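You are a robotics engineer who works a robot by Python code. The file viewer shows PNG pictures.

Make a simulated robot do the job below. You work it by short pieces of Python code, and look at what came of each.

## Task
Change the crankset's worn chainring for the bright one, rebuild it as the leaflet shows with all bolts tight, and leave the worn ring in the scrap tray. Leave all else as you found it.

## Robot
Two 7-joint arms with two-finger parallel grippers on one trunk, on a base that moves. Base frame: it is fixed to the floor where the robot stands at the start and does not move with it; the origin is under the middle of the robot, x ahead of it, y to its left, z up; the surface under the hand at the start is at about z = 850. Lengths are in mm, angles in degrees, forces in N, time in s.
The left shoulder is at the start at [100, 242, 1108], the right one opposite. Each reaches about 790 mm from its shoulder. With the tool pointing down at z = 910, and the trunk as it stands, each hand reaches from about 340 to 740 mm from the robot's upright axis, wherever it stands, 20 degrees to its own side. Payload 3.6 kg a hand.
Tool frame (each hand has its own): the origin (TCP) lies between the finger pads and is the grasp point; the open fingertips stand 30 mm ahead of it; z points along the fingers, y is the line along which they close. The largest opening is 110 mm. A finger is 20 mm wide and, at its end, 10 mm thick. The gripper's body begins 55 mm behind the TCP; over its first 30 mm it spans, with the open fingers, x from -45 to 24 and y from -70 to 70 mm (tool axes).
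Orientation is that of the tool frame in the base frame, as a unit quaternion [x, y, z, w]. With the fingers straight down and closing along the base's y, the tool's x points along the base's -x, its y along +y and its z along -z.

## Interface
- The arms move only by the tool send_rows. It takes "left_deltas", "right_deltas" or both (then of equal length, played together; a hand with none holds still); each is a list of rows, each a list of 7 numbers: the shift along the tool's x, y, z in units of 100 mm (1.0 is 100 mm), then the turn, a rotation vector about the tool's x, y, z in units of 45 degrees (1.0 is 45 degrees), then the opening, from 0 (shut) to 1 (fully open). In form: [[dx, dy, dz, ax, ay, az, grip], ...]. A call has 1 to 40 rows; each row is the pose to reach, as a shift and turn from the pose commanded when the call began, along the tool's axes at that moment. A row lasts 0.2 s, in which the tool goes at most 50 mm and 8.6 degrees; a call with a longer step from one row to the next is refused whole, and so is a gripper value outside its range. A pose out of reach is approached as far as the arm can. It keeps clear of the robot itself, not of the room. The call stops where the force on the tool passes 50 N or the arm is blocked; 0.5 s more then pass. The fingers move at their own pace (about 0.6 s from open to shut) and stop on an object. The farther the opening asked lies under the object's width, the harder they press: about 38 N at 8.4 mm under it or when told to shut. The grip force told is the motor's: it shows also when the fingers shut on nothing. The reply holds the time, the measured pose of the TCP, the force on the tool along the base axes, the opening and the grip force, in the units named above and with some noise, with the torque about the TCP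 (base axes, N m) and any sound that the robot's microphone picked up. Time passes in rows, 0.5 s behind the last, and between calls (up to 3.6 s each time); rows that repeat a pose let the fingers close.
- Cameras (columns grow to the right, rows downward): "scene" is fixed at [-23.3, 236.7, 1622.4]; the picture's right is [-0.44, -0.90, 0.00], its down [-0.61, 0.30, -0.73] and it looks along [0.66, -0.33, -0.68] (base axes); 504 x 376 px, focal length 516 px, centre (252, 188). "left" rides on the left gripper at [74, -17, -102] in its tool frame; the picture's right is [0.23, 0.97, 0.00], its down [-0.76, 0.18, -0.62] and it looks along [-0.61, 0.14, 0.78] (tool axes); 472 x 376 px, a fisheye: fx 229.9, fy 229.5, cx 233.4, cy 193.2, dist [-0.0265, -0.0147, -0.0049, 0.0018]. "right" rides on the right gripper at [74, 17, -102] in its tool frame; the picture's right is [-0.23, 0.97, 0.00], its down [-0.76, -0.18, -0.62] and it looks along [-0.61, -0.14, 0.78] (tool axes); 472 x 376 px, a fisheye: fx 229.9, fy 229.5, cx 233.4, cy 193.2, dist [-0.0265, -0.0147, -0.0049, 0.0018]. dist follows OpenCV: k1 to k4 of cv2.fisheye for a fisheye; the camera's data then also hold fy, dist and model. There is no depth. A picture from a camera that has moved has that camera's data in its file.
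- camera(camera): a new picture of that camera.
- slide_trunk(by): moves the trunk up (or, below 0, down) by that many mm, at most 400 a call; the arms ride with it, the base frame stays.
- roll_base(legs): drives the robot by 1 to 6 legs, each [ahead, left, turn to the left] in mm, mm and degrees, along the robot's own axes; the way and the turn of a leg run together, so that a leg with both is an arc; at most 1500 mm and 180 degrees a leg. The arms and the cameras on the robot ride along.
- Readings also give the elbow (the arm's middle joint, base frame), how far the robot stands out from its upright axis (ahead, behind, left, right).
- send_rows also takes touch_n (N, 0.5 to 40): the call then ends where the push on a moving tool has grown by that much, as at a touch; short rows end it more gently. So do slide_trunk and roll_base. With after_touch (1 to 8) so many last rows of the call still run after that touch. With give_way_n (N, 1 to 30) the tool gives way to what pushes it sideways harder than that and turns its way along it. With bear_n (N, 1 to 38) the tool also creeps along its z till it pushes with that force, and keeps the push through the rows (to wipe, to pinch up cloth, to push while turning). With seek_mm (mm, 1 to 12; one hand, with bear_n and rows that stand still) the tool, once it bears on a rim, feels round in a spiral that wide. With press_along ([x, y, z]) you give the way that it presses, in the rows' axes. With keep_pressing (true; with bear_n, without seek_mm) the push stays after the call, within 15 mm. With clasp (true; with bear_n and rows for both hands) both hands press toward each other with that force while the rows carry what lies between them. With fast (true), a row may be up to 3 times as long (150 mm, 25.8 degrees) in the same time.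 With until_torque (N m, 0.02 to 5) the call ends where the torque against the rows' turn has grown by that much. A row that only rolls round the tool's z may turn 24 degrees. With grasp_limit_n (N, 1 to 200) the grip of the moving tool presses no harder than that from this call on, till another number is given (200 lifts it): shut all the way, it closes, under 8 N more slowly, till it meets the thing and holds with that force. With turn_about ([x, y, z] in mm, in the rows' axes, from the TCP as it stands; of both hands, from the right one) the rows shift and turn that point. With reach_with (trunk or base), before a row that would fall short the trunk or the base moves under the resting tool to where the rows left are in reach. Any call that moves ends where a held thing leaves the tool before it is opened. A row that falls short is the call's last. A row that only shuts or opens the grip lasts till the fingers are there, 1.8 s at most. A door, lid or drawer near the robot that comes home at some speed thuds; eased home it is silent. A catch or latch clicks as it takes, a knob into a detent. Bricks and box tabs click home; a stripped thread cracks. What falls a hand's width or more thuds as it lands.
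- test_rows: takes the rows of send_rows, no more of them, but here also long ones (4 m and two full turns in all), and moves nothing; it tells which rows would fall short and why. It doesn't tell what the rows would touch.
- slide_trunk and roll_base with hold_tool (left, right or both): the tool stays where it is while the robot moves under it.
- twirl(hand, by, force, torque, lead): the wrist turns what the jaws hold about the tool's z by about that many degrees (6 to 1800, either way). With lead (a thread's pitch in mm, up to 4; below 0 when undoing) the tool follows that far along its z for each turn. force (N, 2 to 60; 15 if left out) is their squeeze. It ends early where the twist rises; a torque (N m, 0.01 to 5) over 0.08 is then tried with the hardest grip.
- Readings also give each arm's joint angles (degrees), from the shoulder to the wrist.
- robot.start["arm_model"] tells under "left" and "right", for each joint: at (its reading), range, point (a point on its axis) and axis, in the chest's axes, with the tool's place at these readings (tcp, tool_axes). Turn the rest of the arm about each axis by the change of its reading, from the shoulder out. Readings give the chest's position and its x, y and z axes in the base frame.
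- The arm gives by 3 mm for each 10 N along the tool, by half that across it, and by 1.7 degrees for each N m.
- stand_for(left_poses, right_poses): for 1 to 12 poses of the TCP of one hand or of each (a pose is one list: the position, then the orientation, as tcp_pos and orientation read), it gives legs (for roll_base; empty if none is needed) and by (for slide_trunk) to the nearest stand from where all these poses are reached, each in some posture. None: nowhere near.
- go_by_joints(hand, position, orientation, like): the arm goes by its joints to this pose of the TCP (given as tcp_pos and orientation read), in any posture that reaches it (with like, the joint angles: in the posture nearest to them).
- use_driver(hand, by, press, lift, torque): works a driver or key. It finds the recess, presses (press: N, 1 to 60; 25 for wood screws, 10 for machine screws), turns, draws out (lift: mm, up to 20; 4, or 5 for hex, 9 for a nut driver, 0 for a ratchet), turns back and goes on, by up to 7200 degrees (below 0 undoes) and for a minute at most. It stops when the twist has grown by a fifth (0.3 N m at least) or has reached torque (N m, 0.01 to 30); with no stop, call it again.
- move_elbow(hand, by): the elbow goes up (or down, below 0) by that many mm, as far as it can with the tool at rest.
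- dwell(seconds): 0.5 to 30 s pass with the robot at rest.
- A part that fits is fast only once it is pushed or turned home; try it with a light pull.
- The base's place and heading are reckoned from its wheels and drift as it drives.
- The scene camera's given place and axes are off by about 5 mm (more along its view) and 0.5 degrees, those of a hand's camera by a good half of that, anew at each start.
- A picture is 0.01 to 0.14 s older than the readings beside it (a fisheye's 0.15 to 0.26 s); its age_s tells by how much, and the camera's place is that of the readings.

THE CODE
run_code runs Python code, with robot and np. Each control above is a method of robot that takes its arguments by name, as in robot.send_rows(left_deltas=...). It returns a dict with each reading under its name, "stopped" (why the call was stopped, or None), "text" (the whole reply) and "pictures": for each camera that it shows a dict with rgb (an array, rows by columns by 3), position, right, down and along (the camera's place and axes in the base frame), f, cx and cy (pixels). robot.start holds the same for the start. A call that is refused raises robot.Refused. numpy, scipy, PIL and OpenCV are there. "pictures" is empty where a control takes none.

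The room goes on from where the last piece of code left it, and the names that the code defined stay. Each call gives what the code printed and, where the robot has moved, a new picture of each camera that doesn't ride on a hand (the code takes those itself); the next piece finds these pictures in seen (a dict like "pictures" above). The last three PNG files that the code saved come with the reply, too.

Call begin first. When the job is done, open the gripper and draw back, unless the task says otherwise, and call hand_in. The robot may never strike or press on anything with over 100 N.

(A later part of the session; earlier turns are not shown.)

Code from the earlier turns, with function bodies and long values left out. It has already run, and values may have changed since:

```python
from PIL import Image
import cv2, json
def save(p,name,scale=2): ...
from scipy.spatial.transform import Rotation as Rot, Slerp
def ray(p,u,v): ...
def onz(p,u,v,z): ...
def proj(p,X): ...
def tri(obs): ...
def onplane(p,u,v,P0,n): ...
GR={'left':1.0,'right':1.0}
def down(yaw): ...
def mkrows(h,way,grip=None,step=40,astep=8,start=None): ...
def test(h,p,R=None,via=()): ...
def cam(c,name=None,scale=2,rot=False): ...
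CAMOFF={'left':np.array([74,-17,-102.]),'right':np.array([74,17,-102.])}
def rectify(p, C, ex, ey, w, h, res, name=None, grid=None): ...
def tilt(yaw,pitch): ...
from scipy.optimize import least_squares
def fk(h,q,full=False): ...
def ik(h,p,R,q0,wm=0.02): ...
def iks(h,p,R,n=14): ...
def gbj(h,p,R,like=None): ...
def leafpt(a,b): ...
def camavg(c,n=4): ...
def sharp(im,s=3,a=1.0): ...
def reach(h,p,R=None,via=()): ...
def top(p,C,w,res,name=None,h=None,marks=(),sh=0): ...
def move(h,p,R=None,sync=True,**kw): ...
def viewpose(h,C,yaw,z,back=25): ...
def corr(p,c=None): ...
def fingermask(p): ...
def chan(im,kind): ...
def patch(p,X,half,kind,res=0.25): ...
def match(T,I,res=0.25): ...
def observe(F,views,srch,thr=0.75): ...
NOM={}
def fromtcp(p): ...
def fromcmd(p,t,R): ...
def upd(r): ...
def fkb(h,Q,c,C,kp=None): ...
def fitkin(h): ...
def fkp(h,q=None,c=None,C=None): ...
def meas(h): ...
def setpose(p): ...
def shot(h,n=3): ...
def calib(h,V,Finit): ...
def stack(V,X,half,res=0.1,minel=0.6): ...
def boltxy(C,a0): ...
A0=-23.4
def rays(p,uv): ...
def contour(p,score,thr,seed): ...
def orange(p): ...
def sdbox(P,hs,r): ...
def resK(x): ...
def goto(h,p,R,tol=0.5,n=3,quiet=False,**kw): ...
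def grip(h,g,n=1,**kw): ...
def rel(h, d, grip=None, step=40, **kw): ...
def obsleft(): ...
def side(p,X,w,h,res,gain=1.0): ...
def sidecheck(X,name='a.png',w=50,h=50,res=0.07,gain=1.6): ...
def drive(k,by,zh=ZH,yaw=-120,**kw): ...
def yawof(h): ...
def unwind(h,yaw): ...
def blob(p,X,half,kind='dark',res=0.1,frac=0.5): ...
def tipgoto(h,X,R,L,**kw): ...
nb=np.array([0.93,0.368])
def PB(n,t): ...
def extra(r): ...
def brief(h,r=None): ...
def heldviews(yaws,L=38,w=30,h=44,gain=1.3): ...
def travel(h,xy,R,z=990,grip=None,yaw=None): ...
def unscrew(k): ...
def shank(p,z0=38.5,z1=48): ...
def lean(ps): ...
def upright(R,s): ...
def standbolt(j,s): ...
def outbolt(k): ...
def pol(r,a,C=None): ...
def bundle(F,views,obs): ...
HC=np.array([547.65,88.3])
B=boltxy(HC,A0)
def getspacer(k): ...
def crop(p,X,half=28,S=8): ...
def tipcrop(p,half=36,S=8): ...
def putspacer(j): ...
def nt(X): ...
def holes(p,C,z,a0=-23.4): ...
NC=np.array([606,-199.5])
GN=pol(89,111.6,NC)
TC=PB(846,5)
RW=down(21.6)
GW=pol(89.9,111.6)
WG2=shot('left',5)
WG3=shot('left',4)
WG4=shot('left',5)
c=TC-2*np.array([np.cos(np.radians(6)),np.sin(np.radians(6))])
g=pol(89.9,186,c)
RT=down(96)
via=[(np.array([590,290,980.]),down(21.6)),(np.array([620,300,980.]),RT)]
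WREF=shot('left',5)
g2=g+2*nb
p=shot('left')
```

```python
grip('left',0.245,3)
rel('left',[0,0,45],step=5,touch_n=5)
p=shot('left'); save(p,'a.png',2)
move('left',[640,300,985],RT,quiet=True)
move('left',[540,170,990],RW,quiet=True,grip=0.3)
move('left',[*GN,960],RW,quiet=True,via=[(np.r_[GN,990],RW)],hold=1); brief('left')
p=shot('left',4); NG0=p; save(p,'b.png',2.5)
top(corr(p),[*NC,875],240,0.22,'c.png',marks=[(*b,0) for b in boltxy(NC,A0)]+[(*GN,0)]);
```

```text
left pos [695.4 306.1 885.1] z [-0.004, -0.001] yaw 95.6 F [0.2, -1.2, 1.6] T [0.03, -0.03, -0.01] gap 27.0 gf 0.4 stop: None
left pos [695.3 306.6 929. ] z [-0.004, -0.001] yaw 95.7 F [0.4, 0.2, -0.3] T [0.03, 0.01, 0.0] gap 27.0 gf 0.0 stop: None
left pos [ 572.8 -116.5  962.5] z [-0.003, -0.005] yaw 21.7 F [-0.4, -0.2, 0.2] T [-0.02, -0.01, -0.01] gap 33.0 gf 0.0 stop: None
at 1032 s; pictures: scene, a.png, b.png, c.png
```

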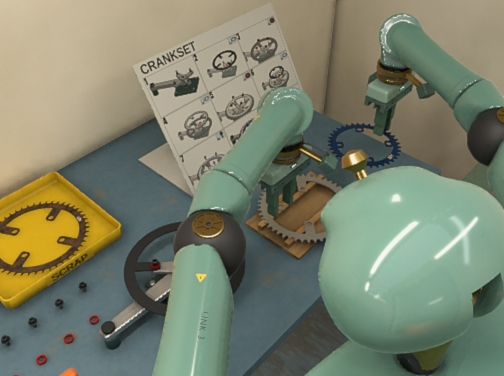

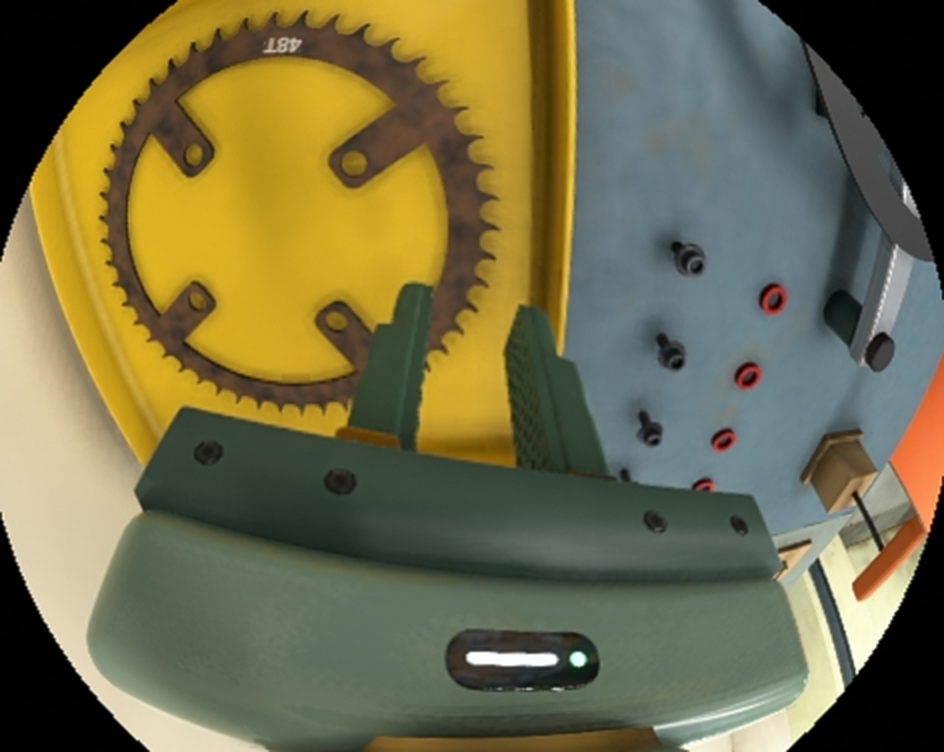

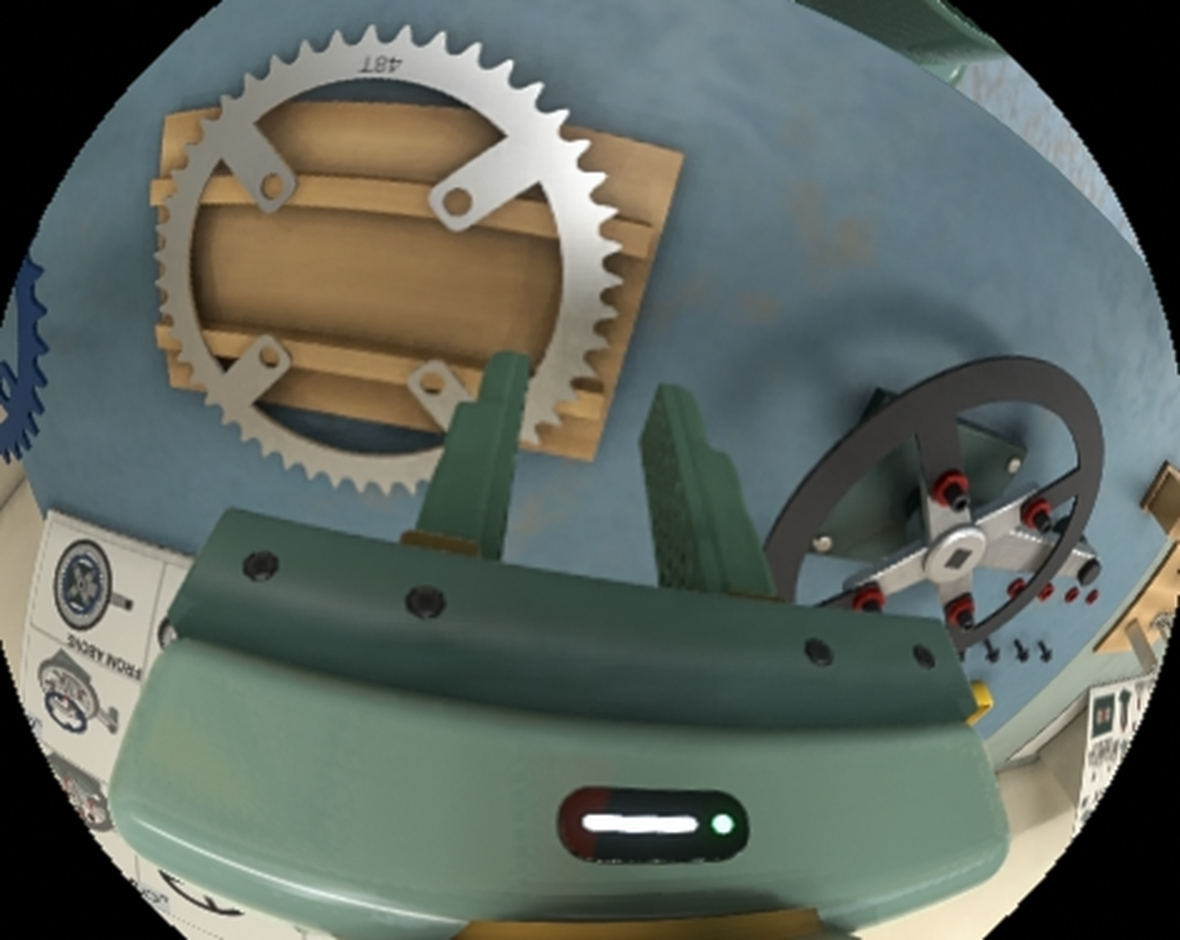

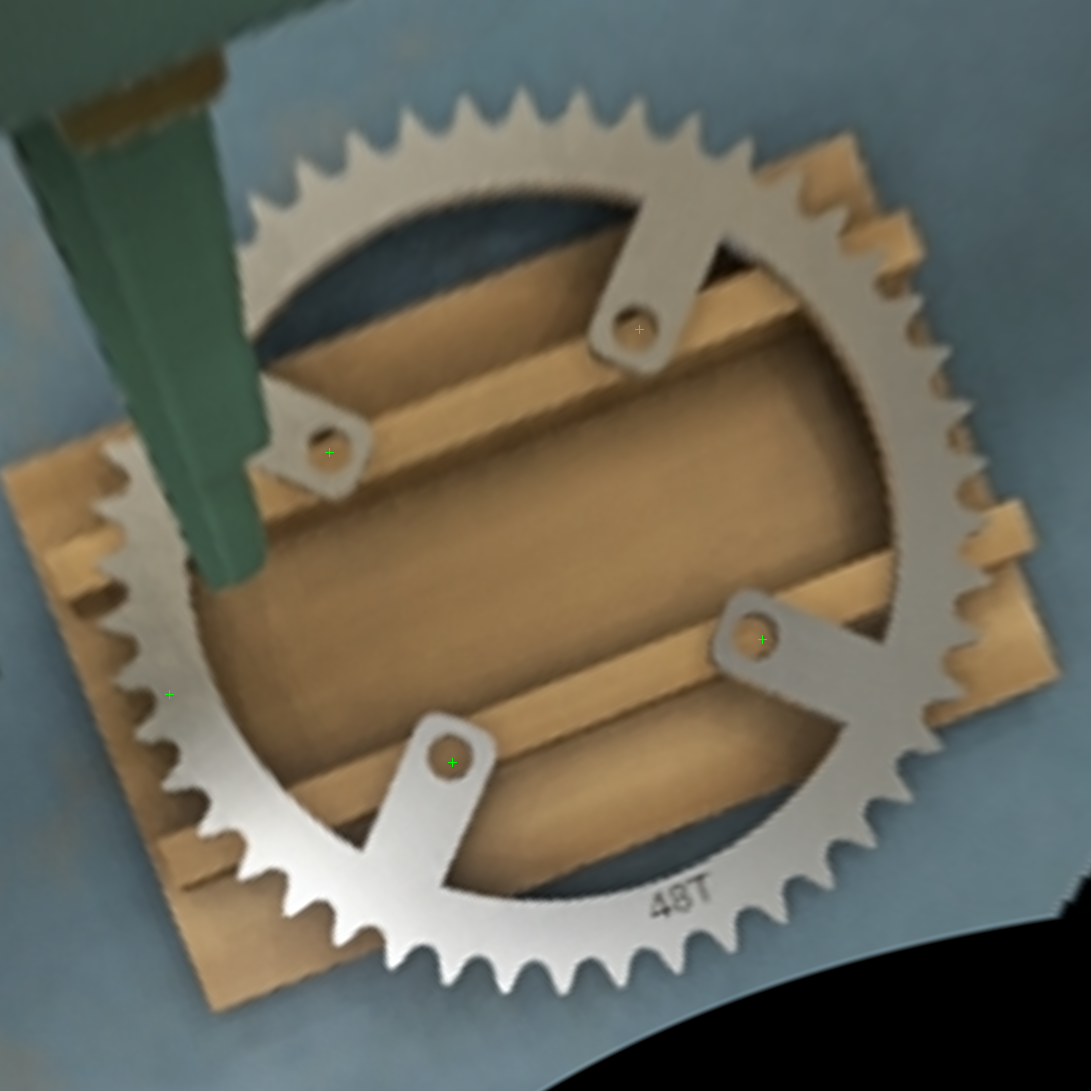

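```python
move('left',[*GW,985],RW,quiet=True,via=[(np.r_[GN,985],RW)])
PR=[]
for dz in (950,947,947.5):
    goto('left',[*GW,dz],RW,step=15,tol=0.7); PR.append(shot('left',6))
save(PR[1],'a.png',2.5)
def tiles(p,z,half=12,res=0.08,Bs=None,gain=1.8,rad=(4.5,),name=None):
    ims=[]
    for b in (B if Bs is None else Bs):
        im=np.ascontiguousarray(np.clip(rectify(corr(p),[*b[:2],z],[0,-1,0],[-1,0,0],2*half,2*half,res)*gain,0,255).astype(np.uint8)); n=im.shape[0]//2
        cv2.drawMarker(im,(n,n),(0,255,0),cv2.MARKER_CROSS,7,1)
        for r_ in rad: cv2.circle(im,(n,n),int(round(r_/res)),(0,255,0),1)
        ims.append(im)
    im=np.hstack(ims)
    if name: Image.fromarray(im).save(name)
    return im
Image.fromarray(np.vstack([tiles(PR[1],916.5,14,0.09),tiles(PR[2],916.5,14,0.09),tiles(PR[1],907,14,0.09,rad=(9,))])).save('b.png')
```

```text
left pos [514.4 171.5 950.8] z [-0.001, 0.001] yaw 21.7 F [-0.5, 0.9, 0.0] T [0.0, -0.01, 0.01] gap 33.0 gf 0.1 stop: None
left pos [515.1 171.7 947. ] z [-0.002, -0.0] yaw 21.7 F [-0.4, -0.1, 0.9] T [0.01, 0.02, -0.01] gap 33.0 gf 0.1 stop: None
left pos [514.7 172.6 948.4] z [0.003, -0.003] yaw 21.8 F [0.8, -0.6, 0.1] T [-0.01, 0.02, -0.01] gap 33.0 gf 0.1 stop: None
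at 1041 s; pictures: scene, a.png, b.png
```

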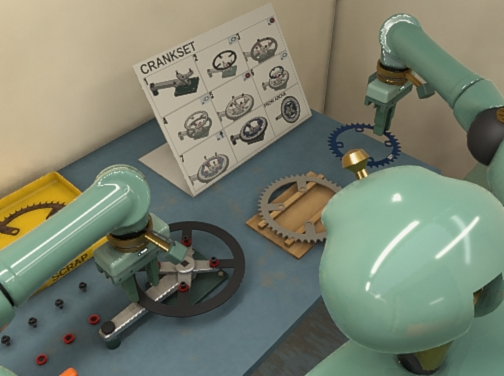

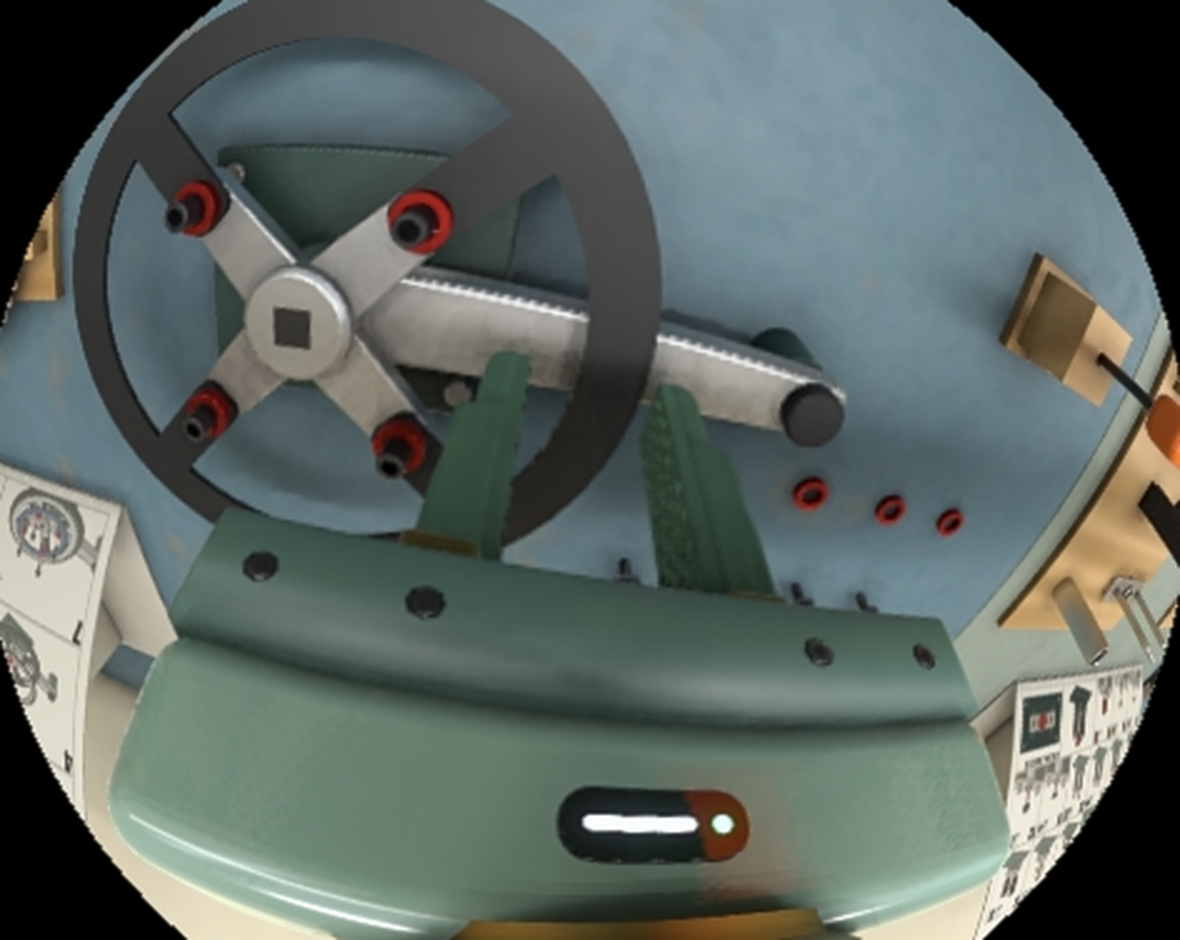

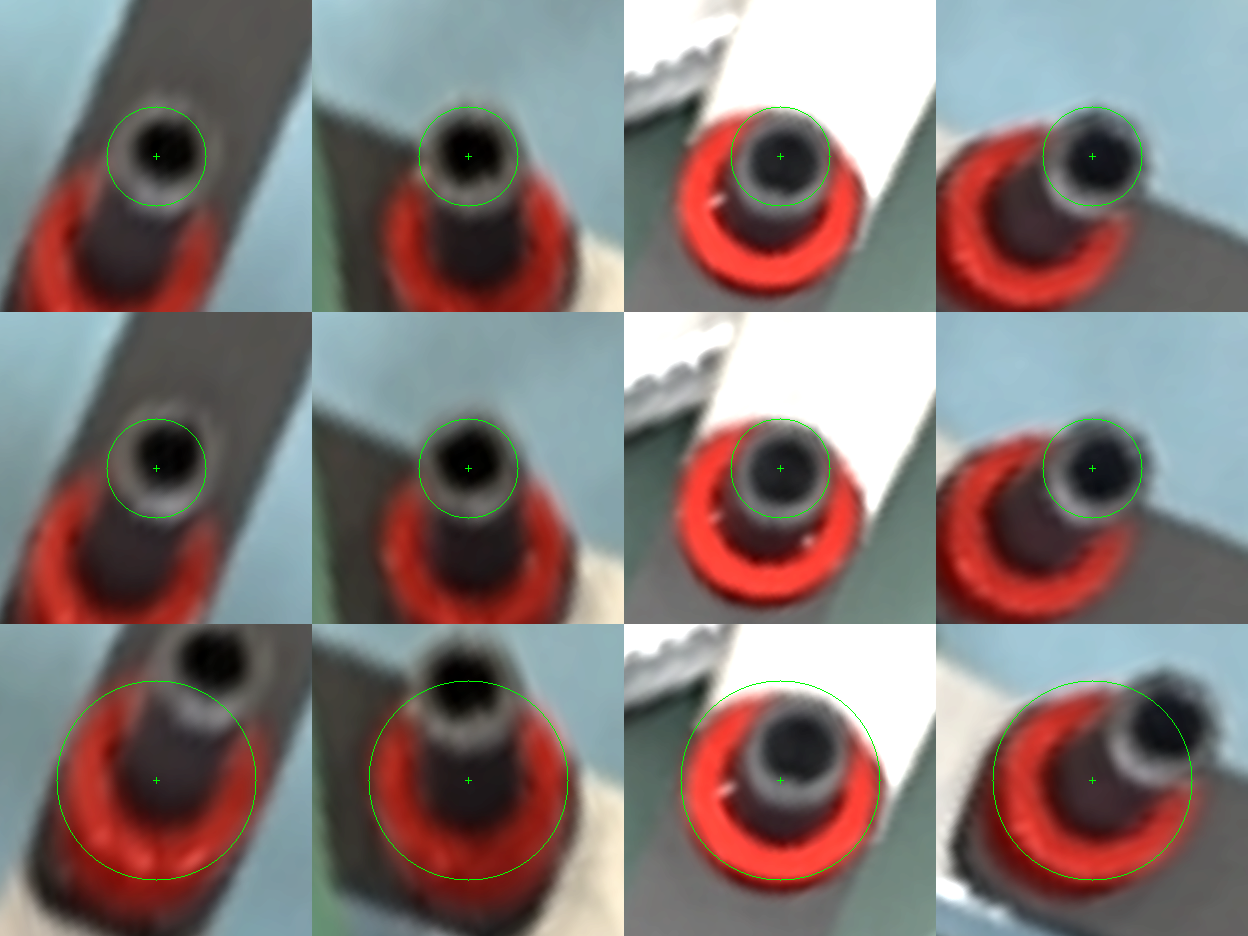

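```python
def sample(p,G):
    uv=proj(corr(p),G).astype(np.float32)
    return cv2.remap(p['rgb'].astype(np.float32),uv[...,0],uv[...,1],cv2.INTER_CUBIC)
def circfit(p,X,r0,span=1.3,sign=1,ch=None,Rm=None,arc=None,fixr=False,it=3):
    # edge circle in the plane through X (axes Rm); sign=+1: brighter outside
    X=np.array(X,float); Rm=np.eye(3) if Rm is None else Rm
    th=np.radians(np.arange(0,360,10.)) if arc is None else np.radians(arc); rr=np.arange(-span,span+1e-6,0.05)
    U=np.cos(th)[:,None]*Rm[:,0]+np.sin(th)[:,None]*Rm[:,1]; r=r0
    for i in range(it):
        G=X+U[:,None,:]*(r+rr)[None,:,None]; im=sample(p,G)
        g=np.gradient(cv2.GaussianBlur(im,(9,1),0),axis=1)
        g=np.linalg.norm(g,axis=2) if sign==0 else np.clip(sign*(g.mean(2) if ch is None else g@np.array(ch,np.float32)),0,None)
        g2=np.clip(g-0.6*g.max(1,keepdims=True),0,None); d=(g2*rr).sum(1)/(g2.sum(1)+1e-9); w=np.sqrt(np.minimum(g.max(1),np.median(g.max(1))))
        A=np.c_[np.cos(th),np.sin(th),np.ones(len(th))*(0 if fixr else 1)]
        for j in range(3):
            x=np.linalg.lstsq(A*w[:,None],d*w,rcond=None)[0]; e=d-A@x; w=w/np.sqrt(1+(e/0.25)**2)
        X=X+x[0]*Rm[:,0]+x[1]*Rm[:,1]; r=r+x[2]
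    return X,r,np.median(np.abs(e))
def fitsq(p,Xs,z0,C0,a0=A0,tilt=False):
    q=corr(p); uv=np.array([proj(q,X) for X in Xs])
    def pts(x):
        L=np.array([[*b,0] for b in boltxy([0,0],x[3])])
        if tilt: L=Rot.from_rotvec([np.radians(x[4]),np.radians(x[5]),0]).apply(L)
        return L+x[:3]
    s=least_squares(lambda x:(proj(q,pts(x))-uv).ravel(),[C0[0],C0[1],z0,a0]+([0,0] if tilt else []))
    return s.x,np.abs(s.fun).max(),pts(s.x)
for p in PR:
    o=[circfit(p,[*b,916.5],2.9,1.2) for b in B]
    print([(np.round(x[0][:2]-b,2).tolist(),round(x[1],2)) for x,b in zip(o,B)])
    p['posts']=[x[0] for x in o]
    print(fitsq(p,p['posts'],916.5,HC)[:2],fitsq(p,p['posts'],916.5,HC,tilt=True)[:2])
# worn ring holes in the hand
def holes_tool(p,zt=25.7,sign=-1,r0=5.1,Ct=(0,-89.9),ch=None):
    T,R=p['T'],p['R']; Rm=R.as_matrix(); out=[]
    for k in range(4):
        L=RW.inv().apply(np.r_[B[k]-HC,0])+np.array([Ct[0],Ct[1],zt])
        X,r,e=circfit(p,T+R.apply(L),r0,1.6,sign,ch=ch,Rm=Rm); out.append(R.inv().apply(X-T)); print('  ',k,np.round(out[-1]-L,2),round(r,2),round(e,2))
    return np.array(out)
WH=holes_tool(WREF); 
pp=dict(WG2); print(fitsq(WG2,[WG2['T']+WG2['R'].apply(x) for x in WH],909.6,HC,tilt=True)[:2],fitsq(WG2,[WG2['T']+WG2['R'].apply(x) for x in WH],909.6,HC)[:2])
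move('left',[*GN,985],RW,quiet=True,via=[(np.r_[GW,985],RW)])
NC=np.array([606.5,-198.9]); GN=pol(89.9,111.6,NC)
goto('left',[*GN,915],RW,step=20,tol=0.7)
p=shot('left',5); NG1=p
o=[circfit(p,[*b,873.8],5.1,1.6,1,ch=[-1,0,1]) for b in boltxy(NC,A0)]; print(o)
print(fitsq(p,[x[0] for x in o],874,NC)[:2]); tiles(p,873.8,14,0.09,Bs=[x[0] for x in o],rad=(5.1,),gain=1.2,name='a.png');
```

```text
[([0.81, -0.76], np.float64(2.81)), ([0.7, 0.06], np.float64(2.91)), ([0.02, -0.27], np.float64(3.13)), ([-0.05, -0.53], np.float64(2.88))]
(array([547.21,  88.22, 917.63, -23.52]), np.float64(0.24709254053104246)) (array([547.25,  88.18, 917.56, -23.43,   0.28,  -0.19]), np.float64(0.15516529931312562))
[([0.4, -0.93], np.float64(2.8)), ([0.43, -0.2], np.float64(2.94)), ([0.36, -0.74], np.float64(3.71)), ([0.39, -0.63], np.float64(3.62))]
(array([547.83,  87.76, 916.83, -23.36]), np.float64(0.3450031782906535)) (array([547.71,  87.8 , 917.02, -23.33,   0.19,   0.21]), np.float64(0.32679860462985744))
[([1.0, -1.09], np.float64(2.88)), ([0.86, -0.17], np.float64(2.91)), ([-0.14, -0.45], np.float64(3.17)), ([0.27, -0.73], np.float64(3.38))]
(array([547.15,  88.06, 917.82, -23.45]), np.float64(0.2766812927235094)) (array([547.31,  87.98, 917.54, -23.38,   0.13,  -0.43]), np.float64(0.21754269635741252))
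   0 [-0.09  0.32 -0.  ] 4.36 0.32
   1 [ 1.07  0.41 -0.  ] 4.6 0.18
   2 [ 1.27 -0.27  0.  ] 4.97 0.12
   3 [ 0.11 -0.27 -0.  ] 4.6 0.15
(array([546.63,  88.08, 909.09, -22.94,   0.21,  -0.56]), np.float64(0.0980597061305275)) (array([546.42,  88.19, 909.43, -23.04]), np.float64(0.30387540210119823))
left pos [ 572.9 -116.9  916.3] z [0.001, 0.01] yaw 21.8 F [-0.2, 0.2, -0.5] T [0.01, -0.05, 0.0] gap 33.0 gf 0.0 stop: None
[(array([ 653.47, -220.27,  873.8 ]), np.float64(3.7673305396735715), np.float64(0.24611671759168502)), (array([ 626.64, -152.39,  873.8 ]), np.float64(3.953057506625847), np.float64(0.3799007976667865)), (array([ 559.45, -178.84,  873.8 ]), np.float64(4.746322930517003), np.float64(0.07500179043445557)), (array([ 586.11, -246.42,  873.8 ]), np.float64(4.425591006973177), np.float64(0.16989143213520266))]
(array([ 607.83, -199.96,  871.68,  -23.57]), np.float64(0.30525084179726036))
at 1047 s; pictures: scene, a.png
```

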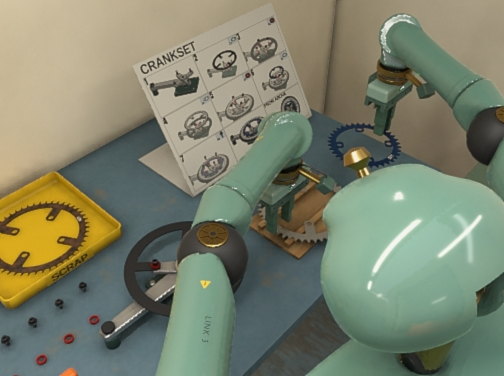

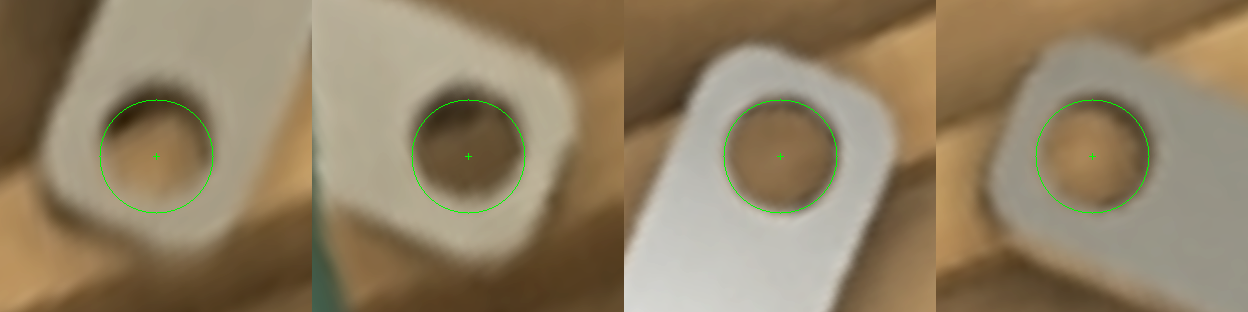

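```python
def newring(p,C,z):
    o=[circfit(p,[*b,z],5.0,1.6,1,ch=[0,0,1]) for b in boltxy(C,A0)]; print([(round(x[1],2),round(x[2],2)) for x in o])
    f=fitsq(p,[x[0] for x in o],z,C); print(f[:2]); return f[0],o
for p in (NG0,NG1): x,o=newring(p,NC,873.8)
tiles(NG1,873.8,14,0.09,Bs=[x_[0] for x_ in o],rad=(5.0,),gain=1.2,name='a.png');
o=[circfit(NG1,[*NC,873.8],79.5,2.5,1,ch=[0,0,1],arc=np.r_[np.arange(85,145,5),np.arange(170,235,5)],fixr=False,it=1)]; print(o)
top(corr(NG1),[*GN,874],70,0.07,'b.png',marks=[(*GN,0),(*NC,0,79.5),(*NC,0,101)]);
```

```text
[(np.float64(5.12), np.float64(0.1)), (np.float64(5.02), np.float64(0.12)), (np.float64(5.08), np.float64(0.07)), (np.float64(5.23), np.float64(0.11))]
(array([ 608.06, -199.41,  872.05,  -23.46]), np.float64(0.12075701656988258))
[(np.float64(5.09), np.float64(0.12)), (np.float64(5.03), np.float64(0.07)), (np.float64(5.2), np.float64(0.06)), (np.float64(5.16), np.float64(0.07))]
(array([ 607.67, -199.88,  872.98,  -23.57]), np.float64(0.18722968330789058))
[(array([ 606.26, -199.32,  873.8 ]), np.float64(78.58072103612356), np.float64(0.08039685959529974))]
at 1047 s; pictures: a.png, b.png
```

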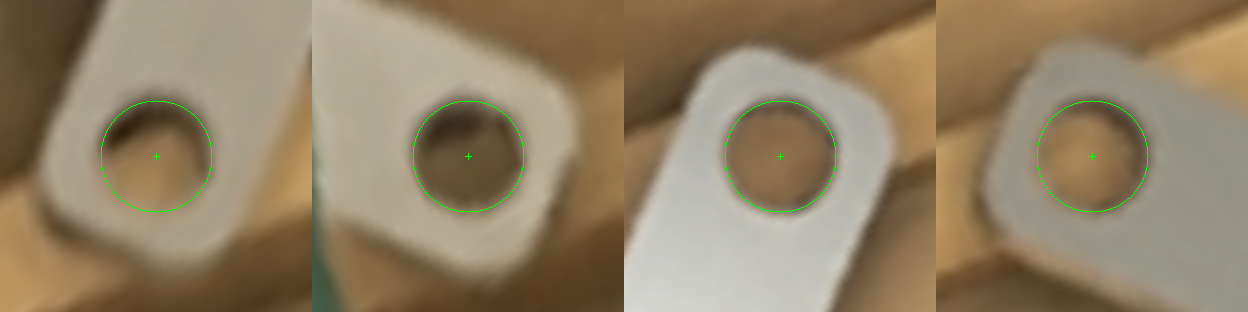

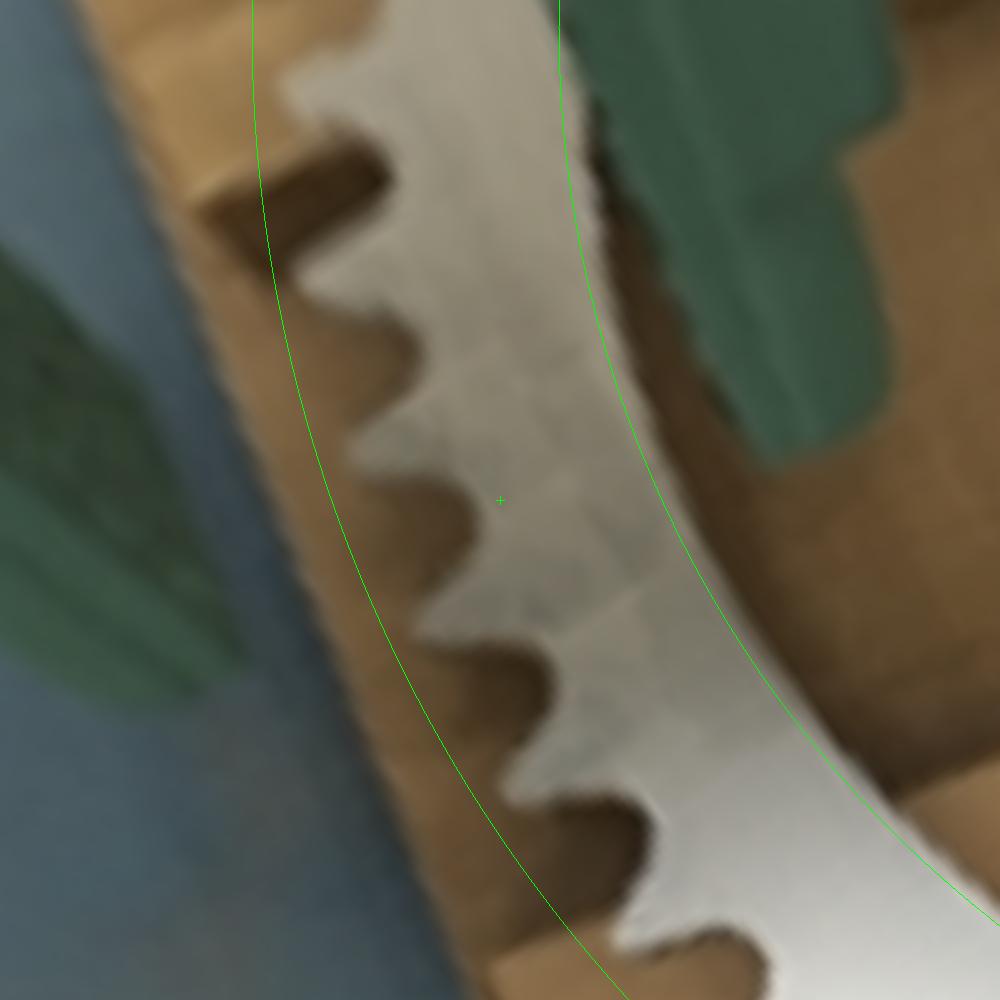

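```python
NC=np.array([607.7,-199.7]); GN=pol(89.9,111.5,NC); RN=down(21.5)
goto('left',[*GN,908],RN,step=5,tol=0.6)
r=goto('left',[*GN,898.7],RN,step=2,touch_n=3,tol=0.5,n=4)
grip('left',0.0,2,grasp_limit_n=6)
grip('left',0.0,3,grasp_limit_n=200)
NG2=shot('left',4); newring(NG2,NC,873)
rel('left',[0,0,10],step=1,touch_n=5)
rel('left',[0,0,60],step=8)
p=shot('left',5); save(p,'a.png',2.5); NG3=p
NH=holes_tool(p,sign=0)
```

```text
left pos [ 575.4 -116.4  907.4] z [0.002, -0.0] yaw 21.7 F [0.3, 0.0, 0.5] T [-0.02, -0.01, -0.01] gap 33.0 gf 0.0 stop: None
left pos [ 575.5 -115.3  897.6] z [-0.0, 0.001] yaw 21.8 F [0.4, 0.1, -1.1] T [-0.02, -0.03, 0.03] gap 33.0 gf 0.1 stop: None
left pos [ 575.5 -115.1  897.8] z [0.0, 0.0] yaw 21.7 F [-0.8, 0.1, 0.5] T [0.0, -0.01, -0.01] gap 20.8 gf 7.6 stop: None
left pos [ 576.2 -115.4  898.2] z [0.0, 0.0] yaw 21.6 F [0.4, 0.3, -0.1] T [-0.03, -0.03, -0.01] gap 19.9 gf 35.6 stop: None
[(np.float64(5.11), np.float64(0.11)), (np.float64(5.16), np.float64(0.07)), (np.float64(5.22), np.float64(0.03)), (np.float64(5.23), np.float64(0.07))]
(array([ 608.35, -198.96,  873.42,  -23.48]), np.float64(0.28639096874735515))
left pos [ 575.  -115.8  907.8] z [-0.001, 0.001] yaw 21.7 F [0.0, 0.4, -0.2] T [0.07, -0.04, 0.0] gap 19.9 gf 35.4 stop: None
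left pos [ 575.1 -115.2  968.8] z [0.0, 0.002] yaw 21.6 F [-0.4, 1.1, -1.0] T [0.05, 0.0, 0.01] gap 19.9 gf 35.2 stop: None
   0 [-0.28 -0.96 -0.  ] 5.28 0.07
   1 [-0.14 -0.24  0.  ] 5.3 0.04
   2 [ 0.68 -0.01 -0.  ] 5.24 0.07
   3 [ 0.55 -0.24  0.  ] 5.16 0.09
at 1060 s; pictures: scene, a.png
```

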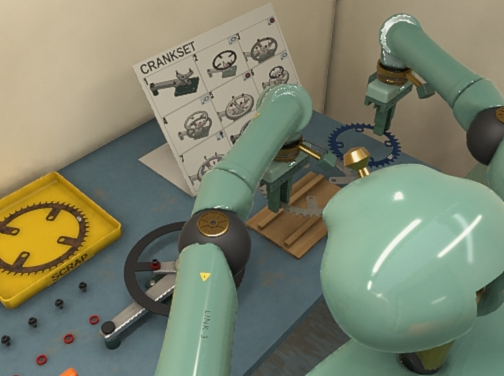

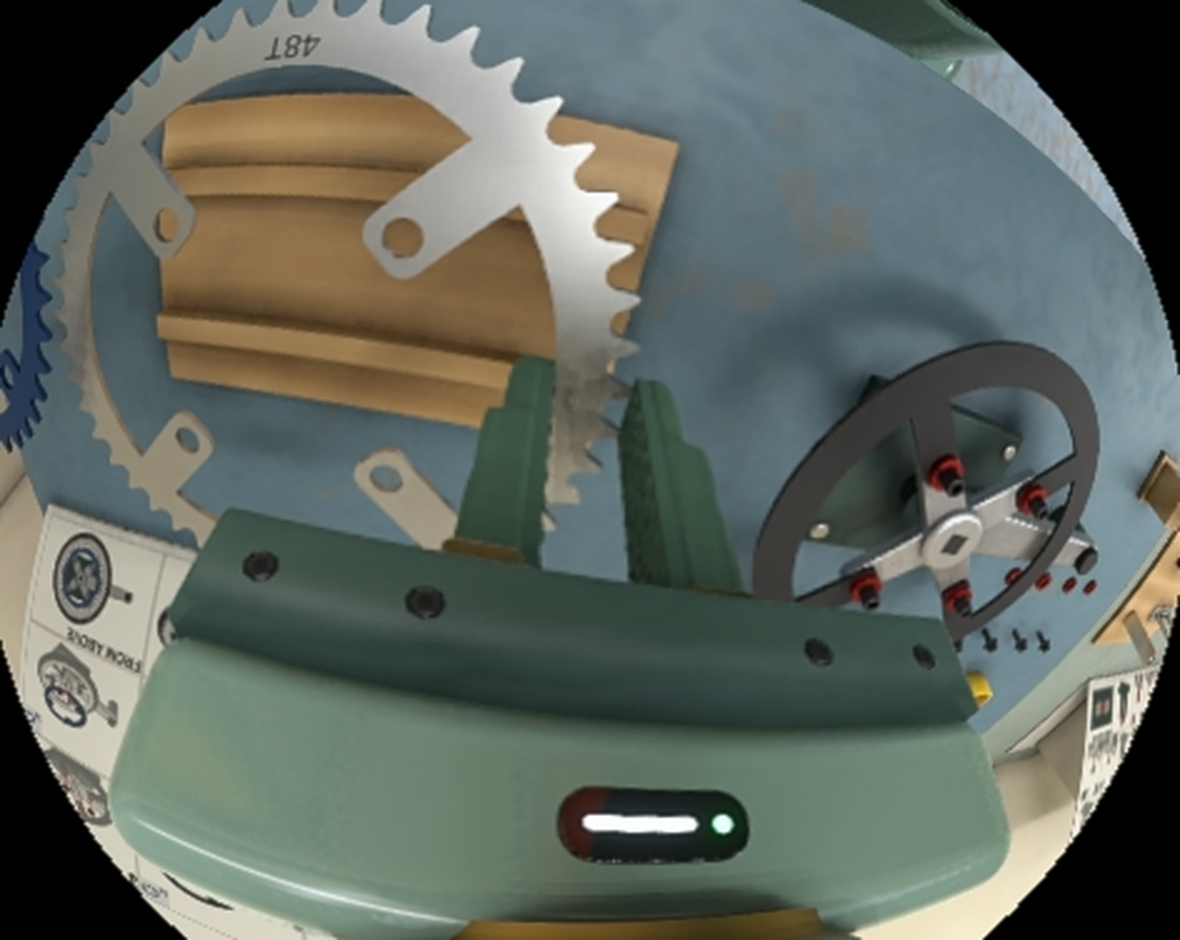

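```python
def repose(p,T,R):
    q=dict(p); h=p['hand']; q['T']=T; q['R']=R; q['position']=T+R.apply(CAMOFF[h]); q['right'],q['down'],q['along']=(R*NOM[h]).as_matrix().T; return q
def track(p,ref,feats,srch=4,verbose=True,sig=0.12):
    q=p
    for it in range(2):
        obs=[]
        for X,half,kind in feats:
            X=np.array(X,float); T_,ok=patch(corr(ref),X,half,kind); I,ok2=patch(corr(q),X,half+srch,kind); d,s=match(T_,I)
            if d is not None and s>0.85: obs.append((X,proj(corr(q),X+d),s))
        def mk(x): return repose(p,p['T']+x[:3],Rot.from_rotvec(np.radians(x[3:]))*p['R'])
        def f(x):
            c=corr(mk(x)); return np.r_[np.concatenate([(proj(c,X)-uv)/sig for X,uv,s in obs]),x[:3]/0.8,x[3:]/0.12]
        s=least_squares(f,np.zeros(6),loss='soft_l1'); q=mk(s.x)
    if verbose: print('   track n=%d/%d'%(len(obs),len(feats)),'corr',np.round(s.x,2),'res px',np.round(np.abs(s.fun[:-6]).max()*sig,2))
    return q
ref=PR[1]; qr=corr(ref)
FE=[(np.r_[HC,905.3],14,'g'),(onz(qr,812/2.5,413/2.5,900),14,'g'),(onz(qr,811/2.5,493/2.5,853),12,'red'),(onz(qr,890/2.5,509/2.5,853),12,'red'),(onz(qr,236/2.5,168/2.5,860),9,'g'),(onz(qr,1050/2.5,300/2.5,865),20,'g'),(onz(qr,330/2.5,147/2.5,858),14,'g')][:6]
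print([f[0] for f in FE])
sol=[]
for p in PR:
    q=track(p,ref,FE); o=[circfit(q,[*b,917.3],2.9,0.9) for b in B]; x=fitsq(q,[a[0] for a in o],917,HC); print(x[:2],[round(a[1],2) for a in o]); sol.append(x[0])
POST=np.mean(sol,0); print(POST)
for nm,p in(('WG2',WG2),('WG3',WG3),('WG4',WG4)):
    q=track(p,ref,FE); print(nm,q['T'],fitsq(q,[q['T']+q['R'].apply(x) for x in WH],909.6,HC)[:2])
move('left',[*GW,975],RW,quiet=True,step=25)
goto('left',[*GW,956],RW,step=10,tol=1)
p=shot('left',5); q=track(p,ref,FE); NH2=holes_tool(q,sign=0); save(p,'a.png',2.5)
for H in(NH,NH2):
    print(fitsq(q,[q['T']+q['R'].apply(x) for x in H],930,HC)[:2],fitsq(q,[q['T']+q['R'].apply(x) for x in H],930,HC,tilt=True)[:2])
```

```text
[array([547.65,  88.3 , 905.3 ]), array([483.47, 240.74, 900.  ]), array([524.11, 310.12, 853.  ]), array([504.72, 357.51, 853.  ]), array([527.85,  26.15, 860.  ]), array([370.83, 321.97, 865.  ])]
   track n=6/6 corr [-0.15 -0.25 -0.22  0.02 -0.06 -0.07] res px 0.24
(array([547.26,  87.92, 917.22, -23.53]), np.float64(0.2807387848331473)) [np.float64(2.81), np.float64(2.88), np.float64(3.21), np.float64(3.12)]
   track n=6/6 corr [-0.  0.  0. -0. -0.  0.] res px 0.0
(array([547.85,  87.77, 916.83, -23.34]), np.float64(0.3297478964009315)) [np.float64(2.78), np.float64(2.91), np.float64(3.64), np.float64(3.68)]
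   track n=6/6 corr [-0.08 -0.06 -0.43 -0.04  0.04 -0.02] res px 0.15
(array([547.05,  88.05, 917.4 , -23.38]), np.float64(0.6182935135295082)) [np.float64(2.85), np.float64(2.9), np.float64(3.01), np.float64(3.69)]
[547.39  87.92 917.15 -23.41]
   track n=5/6 corr [ 0.73  0.6   0.37 -0.06  0.1  -0.06] res px 0.23
WG2 [515.18 172.5  935.78] (array([547.05,  88.7 , 909.78, -23.08]), np.float64(0.23000798107344167))
   track n=6/6 corr [ 1.02  0.44 -0.   -0.08  0.07 -0.02] res px 0.36
WG3 [515.05 172.43 939.08] (array([546.82,  88.62, 912.9 , -23.17]), np.float64(0.2484117498918863))
   track n=6/6 corr [ 0.5   0.1  -0.06 -0.08  0.06 -0.01] res px 0.11
WG4 [515.32 171.96 946.2 ] (array([547.52,  88.35, 920.14, -22.9 ]), np.float64(0.32376271756689334))
left pos [515.  172.4 956.4] z [0.001, 0.002] yaw 21.5 F [-0.3, 0.8, -1.5] T [0.06, 0.0, -0.01] gap 19.9 gf 35.6 stop: None
   track n=5/6 corr [ 0.64 -0.43  0.15  0.08 -0.14  0.  ] res px 0.17
   0 [-0.18 -1.05 -0.  ] 5.11 0.11
   1 [-0.11 -0.27  0.  ] 5.17 0.05
   2 [ 0.63 -0.05  0.  ] 5.23 0.04
   3 [ 0.63 -0.18 -0.  ] 5.22 0.07
(array([547.8 ,  88.28, 932.  , -23.54]), np.float64(0.4863887090248511)) (array([548.17,  88.11, 931.42, -23.42,   0.18,  -0.88]), np.float64(0.04881117530626966))
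(array([547.83,  88.22, 931.93, -23.6 ]), np.float64(0.5058209854157099)) (array([548.18,  88.05, 931.38, -23.48,   0.19,  -0.85]), np.float64(0.06801813606230667))
at 1065 s; pictures: scene, a.png
```

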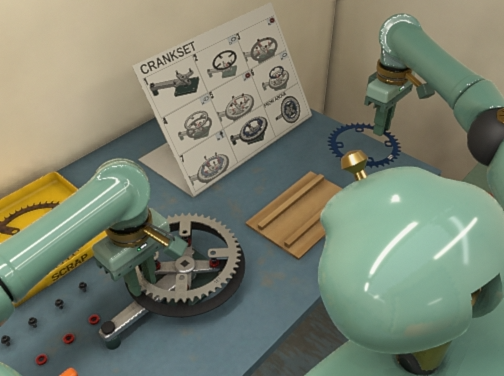

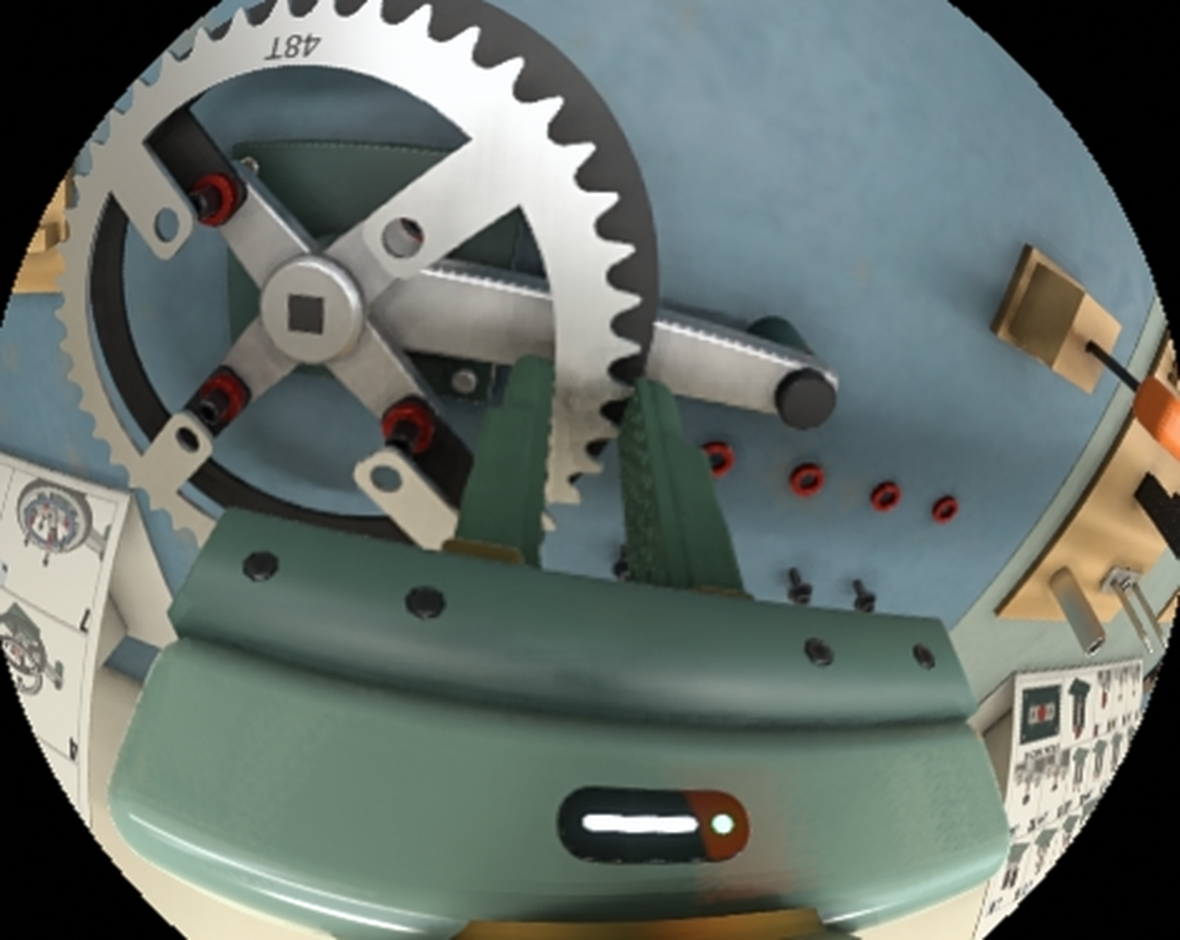

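```python
def bore(p,X,it=3,rin=2.2,rout=3.8):
    # matched filter: dark disc inside a brighter annulus, on log brightness
    X=np.array(X,float); xs=np.arange(-8,8.001,0.1)
    G=X+xs[None,:,None]*np.array([1.,0,0])+xs[:,None,None]*np.array([0,1.,0]); im=sample(p,G).mean(2)
    rr=np.hypot(xs[None],xs[:,None]); lo=np.percentile(im[rr<3],10); hi=np.median(im[(rr>3.2)&(rr<4.2)]); thr=lo+0.45*(hi-lo)
    m=(im<thr).astype(np.uint8); n,lab=cv2.connectedComponents(m); l=lab[80,80]; mm=(lab==l)&(rr<4.0)
    return G[mm].mean(0),np.sqrt(mm.sum()/np.pi)*0.1
sol=[]
for p_ in PR:
    q_=track(p_,ref,FE,verbose=False); o=[bore(q_,[*b,917.2]) for b in boltxy(POST,A0)]
    print([round(a[1],2) for a in o],fitsq(q_,[a[0] for a in o],917,HC)[:2],fitsq(q_,[a[0] for a in o],917,HC,tilt=True)[:2])
for p_ in (NG0,NG1,NG2):
    o=[circfit(p_,[*b,873],5.0,1.6,1,ch=[0,0,1]) for b in boltxy(NC,A0)]; print(fitsq(p_,[a[0] for a in o],873,NC,tilt=True)[:2])
```

```text
[np.float64(2.52), np.float64(2.64), np.float64(2.83), np.float64(2.7)] (array([546.77,  88.05, 917.64, -23.51]), np.float64(0.28633736909614527)) (array([546.92,  87.98, 917.37, -23.44,   0.14,  -0.42]), np.float64(0.14153728247259778))
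[np.float64(2.61), np.float64(2.64), np.float64(2.81), np.float64(2.76)] (array([546.67,  88.02, 917.72, -23.53]), np.float64(0.27834455141962167)) (array([546.83,  87.93, 917.45, -23.45,   0.16,  -0.44]), np.float64(0.04999929903124212))
[np.float64(2.66), np.float64(2.64), np.float64(2.83), np.float64(2.72)] (array([546.59,  88.03, 917.74, -23.54]), np.float64(0.2647695020555716)) (array([546.81,  87.93, 917.38, -23.49,   0.03,  -0.52]), np.float64(0.0580129654638597))
(array([ 608.2 , -199.47,  871.71,  -23.44,   -0.05,   -0.43]), np.float64(0.0741661028441456))
(array([ 607.85, -199.96,  872.65,  -23.53,    0.01,   -0.45]), np.float64(0.06438533785438949))
(array([ 608.58, -199.06,  873.07,  -23.42,    0.05,   -0.53]), np.float64(0.08396966794248328))
at 1065 s; pictures: none, as the robot has not moved
```

```python
POST=np.array([547.1,87.95,917.2,-23.45]); NHm=(NH+NH2)/2
def ringerr(H=None,show='a.png'):
    p=shot('left',4); q=track(p,ref,FE); H=NHm if H is None else H
    x,e,pts=fitsq(q,[q['T']+q['R'].apply(h) for h in H],920,HC,tilt=True)
    dz=x[2]-POST[2]; err=np.array([x[0]+0.0079*dz-POST[0],x[1]+0.002*dz-POST[1]])
    print('ring top z %.2f'%x[2],'err xy',err,'yaw err %.2f'%(x[3]-POST[3]),'tilt',x[4:]-[0.1,-0.45],'TCP',q['T'])
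    if show: Image.fromarray(np.vstack([tiles(q,POST[2],11,0.07,Bs=boltxy(POST,POST[3]),gain=1.3)])).save(show)
    return err,x,q
def nudge(h,d,rv=(0,0,0),about=None,step=1.0,**kw):
    # small shift d and turn rv (deg, base axes) about a base point
    T,R=meas(h); d=np.array(d,float); dR=Rot.from_rotvec(np.radians(rv))
    if about is not None: d=d+dR.apply(T-about)-(T-about)
    n=int(max(1,np.ceil(np.linalg.norm(d)/step))); rl=R.inv().apply(np.array(rv,float))
    rows=[[float(v) for v in np.r_[R.inv().apply(d*i/n)/100,rl*i/n/45,GR[h]]] for i in range(1,n+1)]
    r=upd(robot.send_rows(**{h+'_deltas':rows},**kw)); brief(h,r); extra(r); return r
nudge('left',[-1.1,-0.15,-6],rv=[-0.08,0.35,0],about=np.r_[HC,931],step=2)
err,x,q=ringerr(show=None)
nudge('left',[-err[0],-err[1],921.8-x[2]],rv=[0,0,POST[3]-x[3]],about=np.r_[HC,925],touch_n=2.5)
err,x,q=ringerr()
```

```text
left pos [512.9 171.8 949.9] z [-0.004, -0.004] yaw 21.5 F [-0.4, 0.5, -0.4] T [0.09, 0.02, 0.02] gap 19.9 gf 35.4 stop: None
   track n=6/6 corr [ 0.8  -0.78  0.42 -0.04 -0.05 -0.02] res px 0.23
ring top z 925.48 err xy [-0.88 -0.33] yaw err 0.01 tilt [-0.28 -0.01] TCP [513.81 171.6  950.3 ]
left pos [513.6 172.5 945.4] z [-0.004, -0.006] yaw 21.5 F [0.1, -1.4, 0.0] T [0.05, 0.0, 0.0] gap 19.9 gf 35.1 stop: None
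   track n=6/6 corr [ 0.49 -0.5  -0.01  0.03 -0.01 -0.06] res px 0.13
ring top z 920.76 err xy [-0.5  -0.07] yaw err -0.04 tilt [-0.29  0.03] TCP [514.31 171.9  945.6 ]
at 1068 s; pictures: scene, a.png
```

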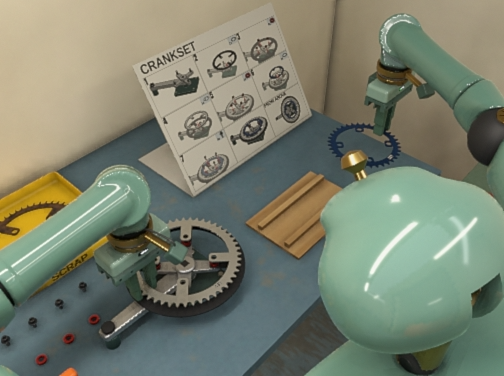

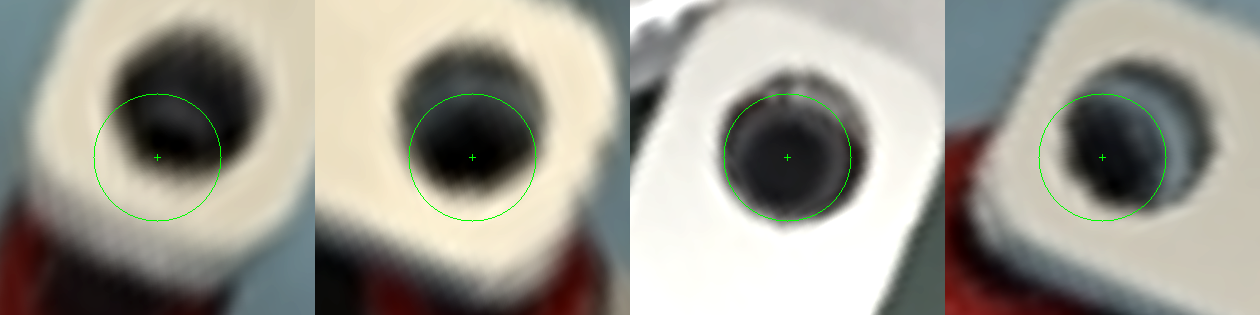

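```python
nudge('left',[0.45,0.05,0],rv=[0.2,0,0],about=np.r_[HC,921])
err,x,q=ringerr(show=None)
if np.linalg.norm(err)>0.4:
    nudge('left',[-err[0],-err[1],0]); err,x,q=ringerr(show=None)
r=rel('left',[0,0,-5],step=0.4,touch_n=2,hold=2)
err,x,q=ringerr()
```

```text
left pos [513.7 172.5 945.4] z [-0.004, -0.005] yaw 21.6 F [0.0, 0.2, -1.5] T [0.04, 0.0, 0.02] gap 19.9 gf 35.5 stop: None
   track n=6/6 corr [ 0.52 -0.46  0.09  0.02 -0.02 -0.06] res px 0.1
ring top z 920.90 err xy [-0.45 -0.07] yaw err -0.04 tilt [-0.3   0.01] TCP [514.36 171.89 945.71]
left pos [514.7 171.9 947.1] z [-0.003, -0.005] yaw 21.5 F [0.2, 0.4, -0.4] T [0.08, 0.03, 0.01] gap 19.9 gf 35.7 stop: None
   track n=6/6 corr [ 0.76 -0.37  0.38  0.03 -0.07 -0.05] res px 0.17
ring top z 921.99 err xy [ 0.38 -0.16] yaw err -0.03 tilt [-0.29 -0.02] TCP [515.15 171.79 946.81]
left pos [513.8 172.2 942.5] z [-0.006, -0.003] yaw 21.7 F [0.3, 0.0, -0.1] T [0.06, 0.0, -0.02] gap 19.9 gf 35.0 stop: touch in row 13 
   track n=6/6 corr [ 0.91 -0.22  0.37 -0.03  0.01 -0.08] res px 0.2
ring top z 917.71 err xy [-0.11  0.15] yaw err 0.02 tilt [-0.2   0.11] TCP [514.68 172.05 942.73]
at 1074 s; pictures: scene, a.png
```

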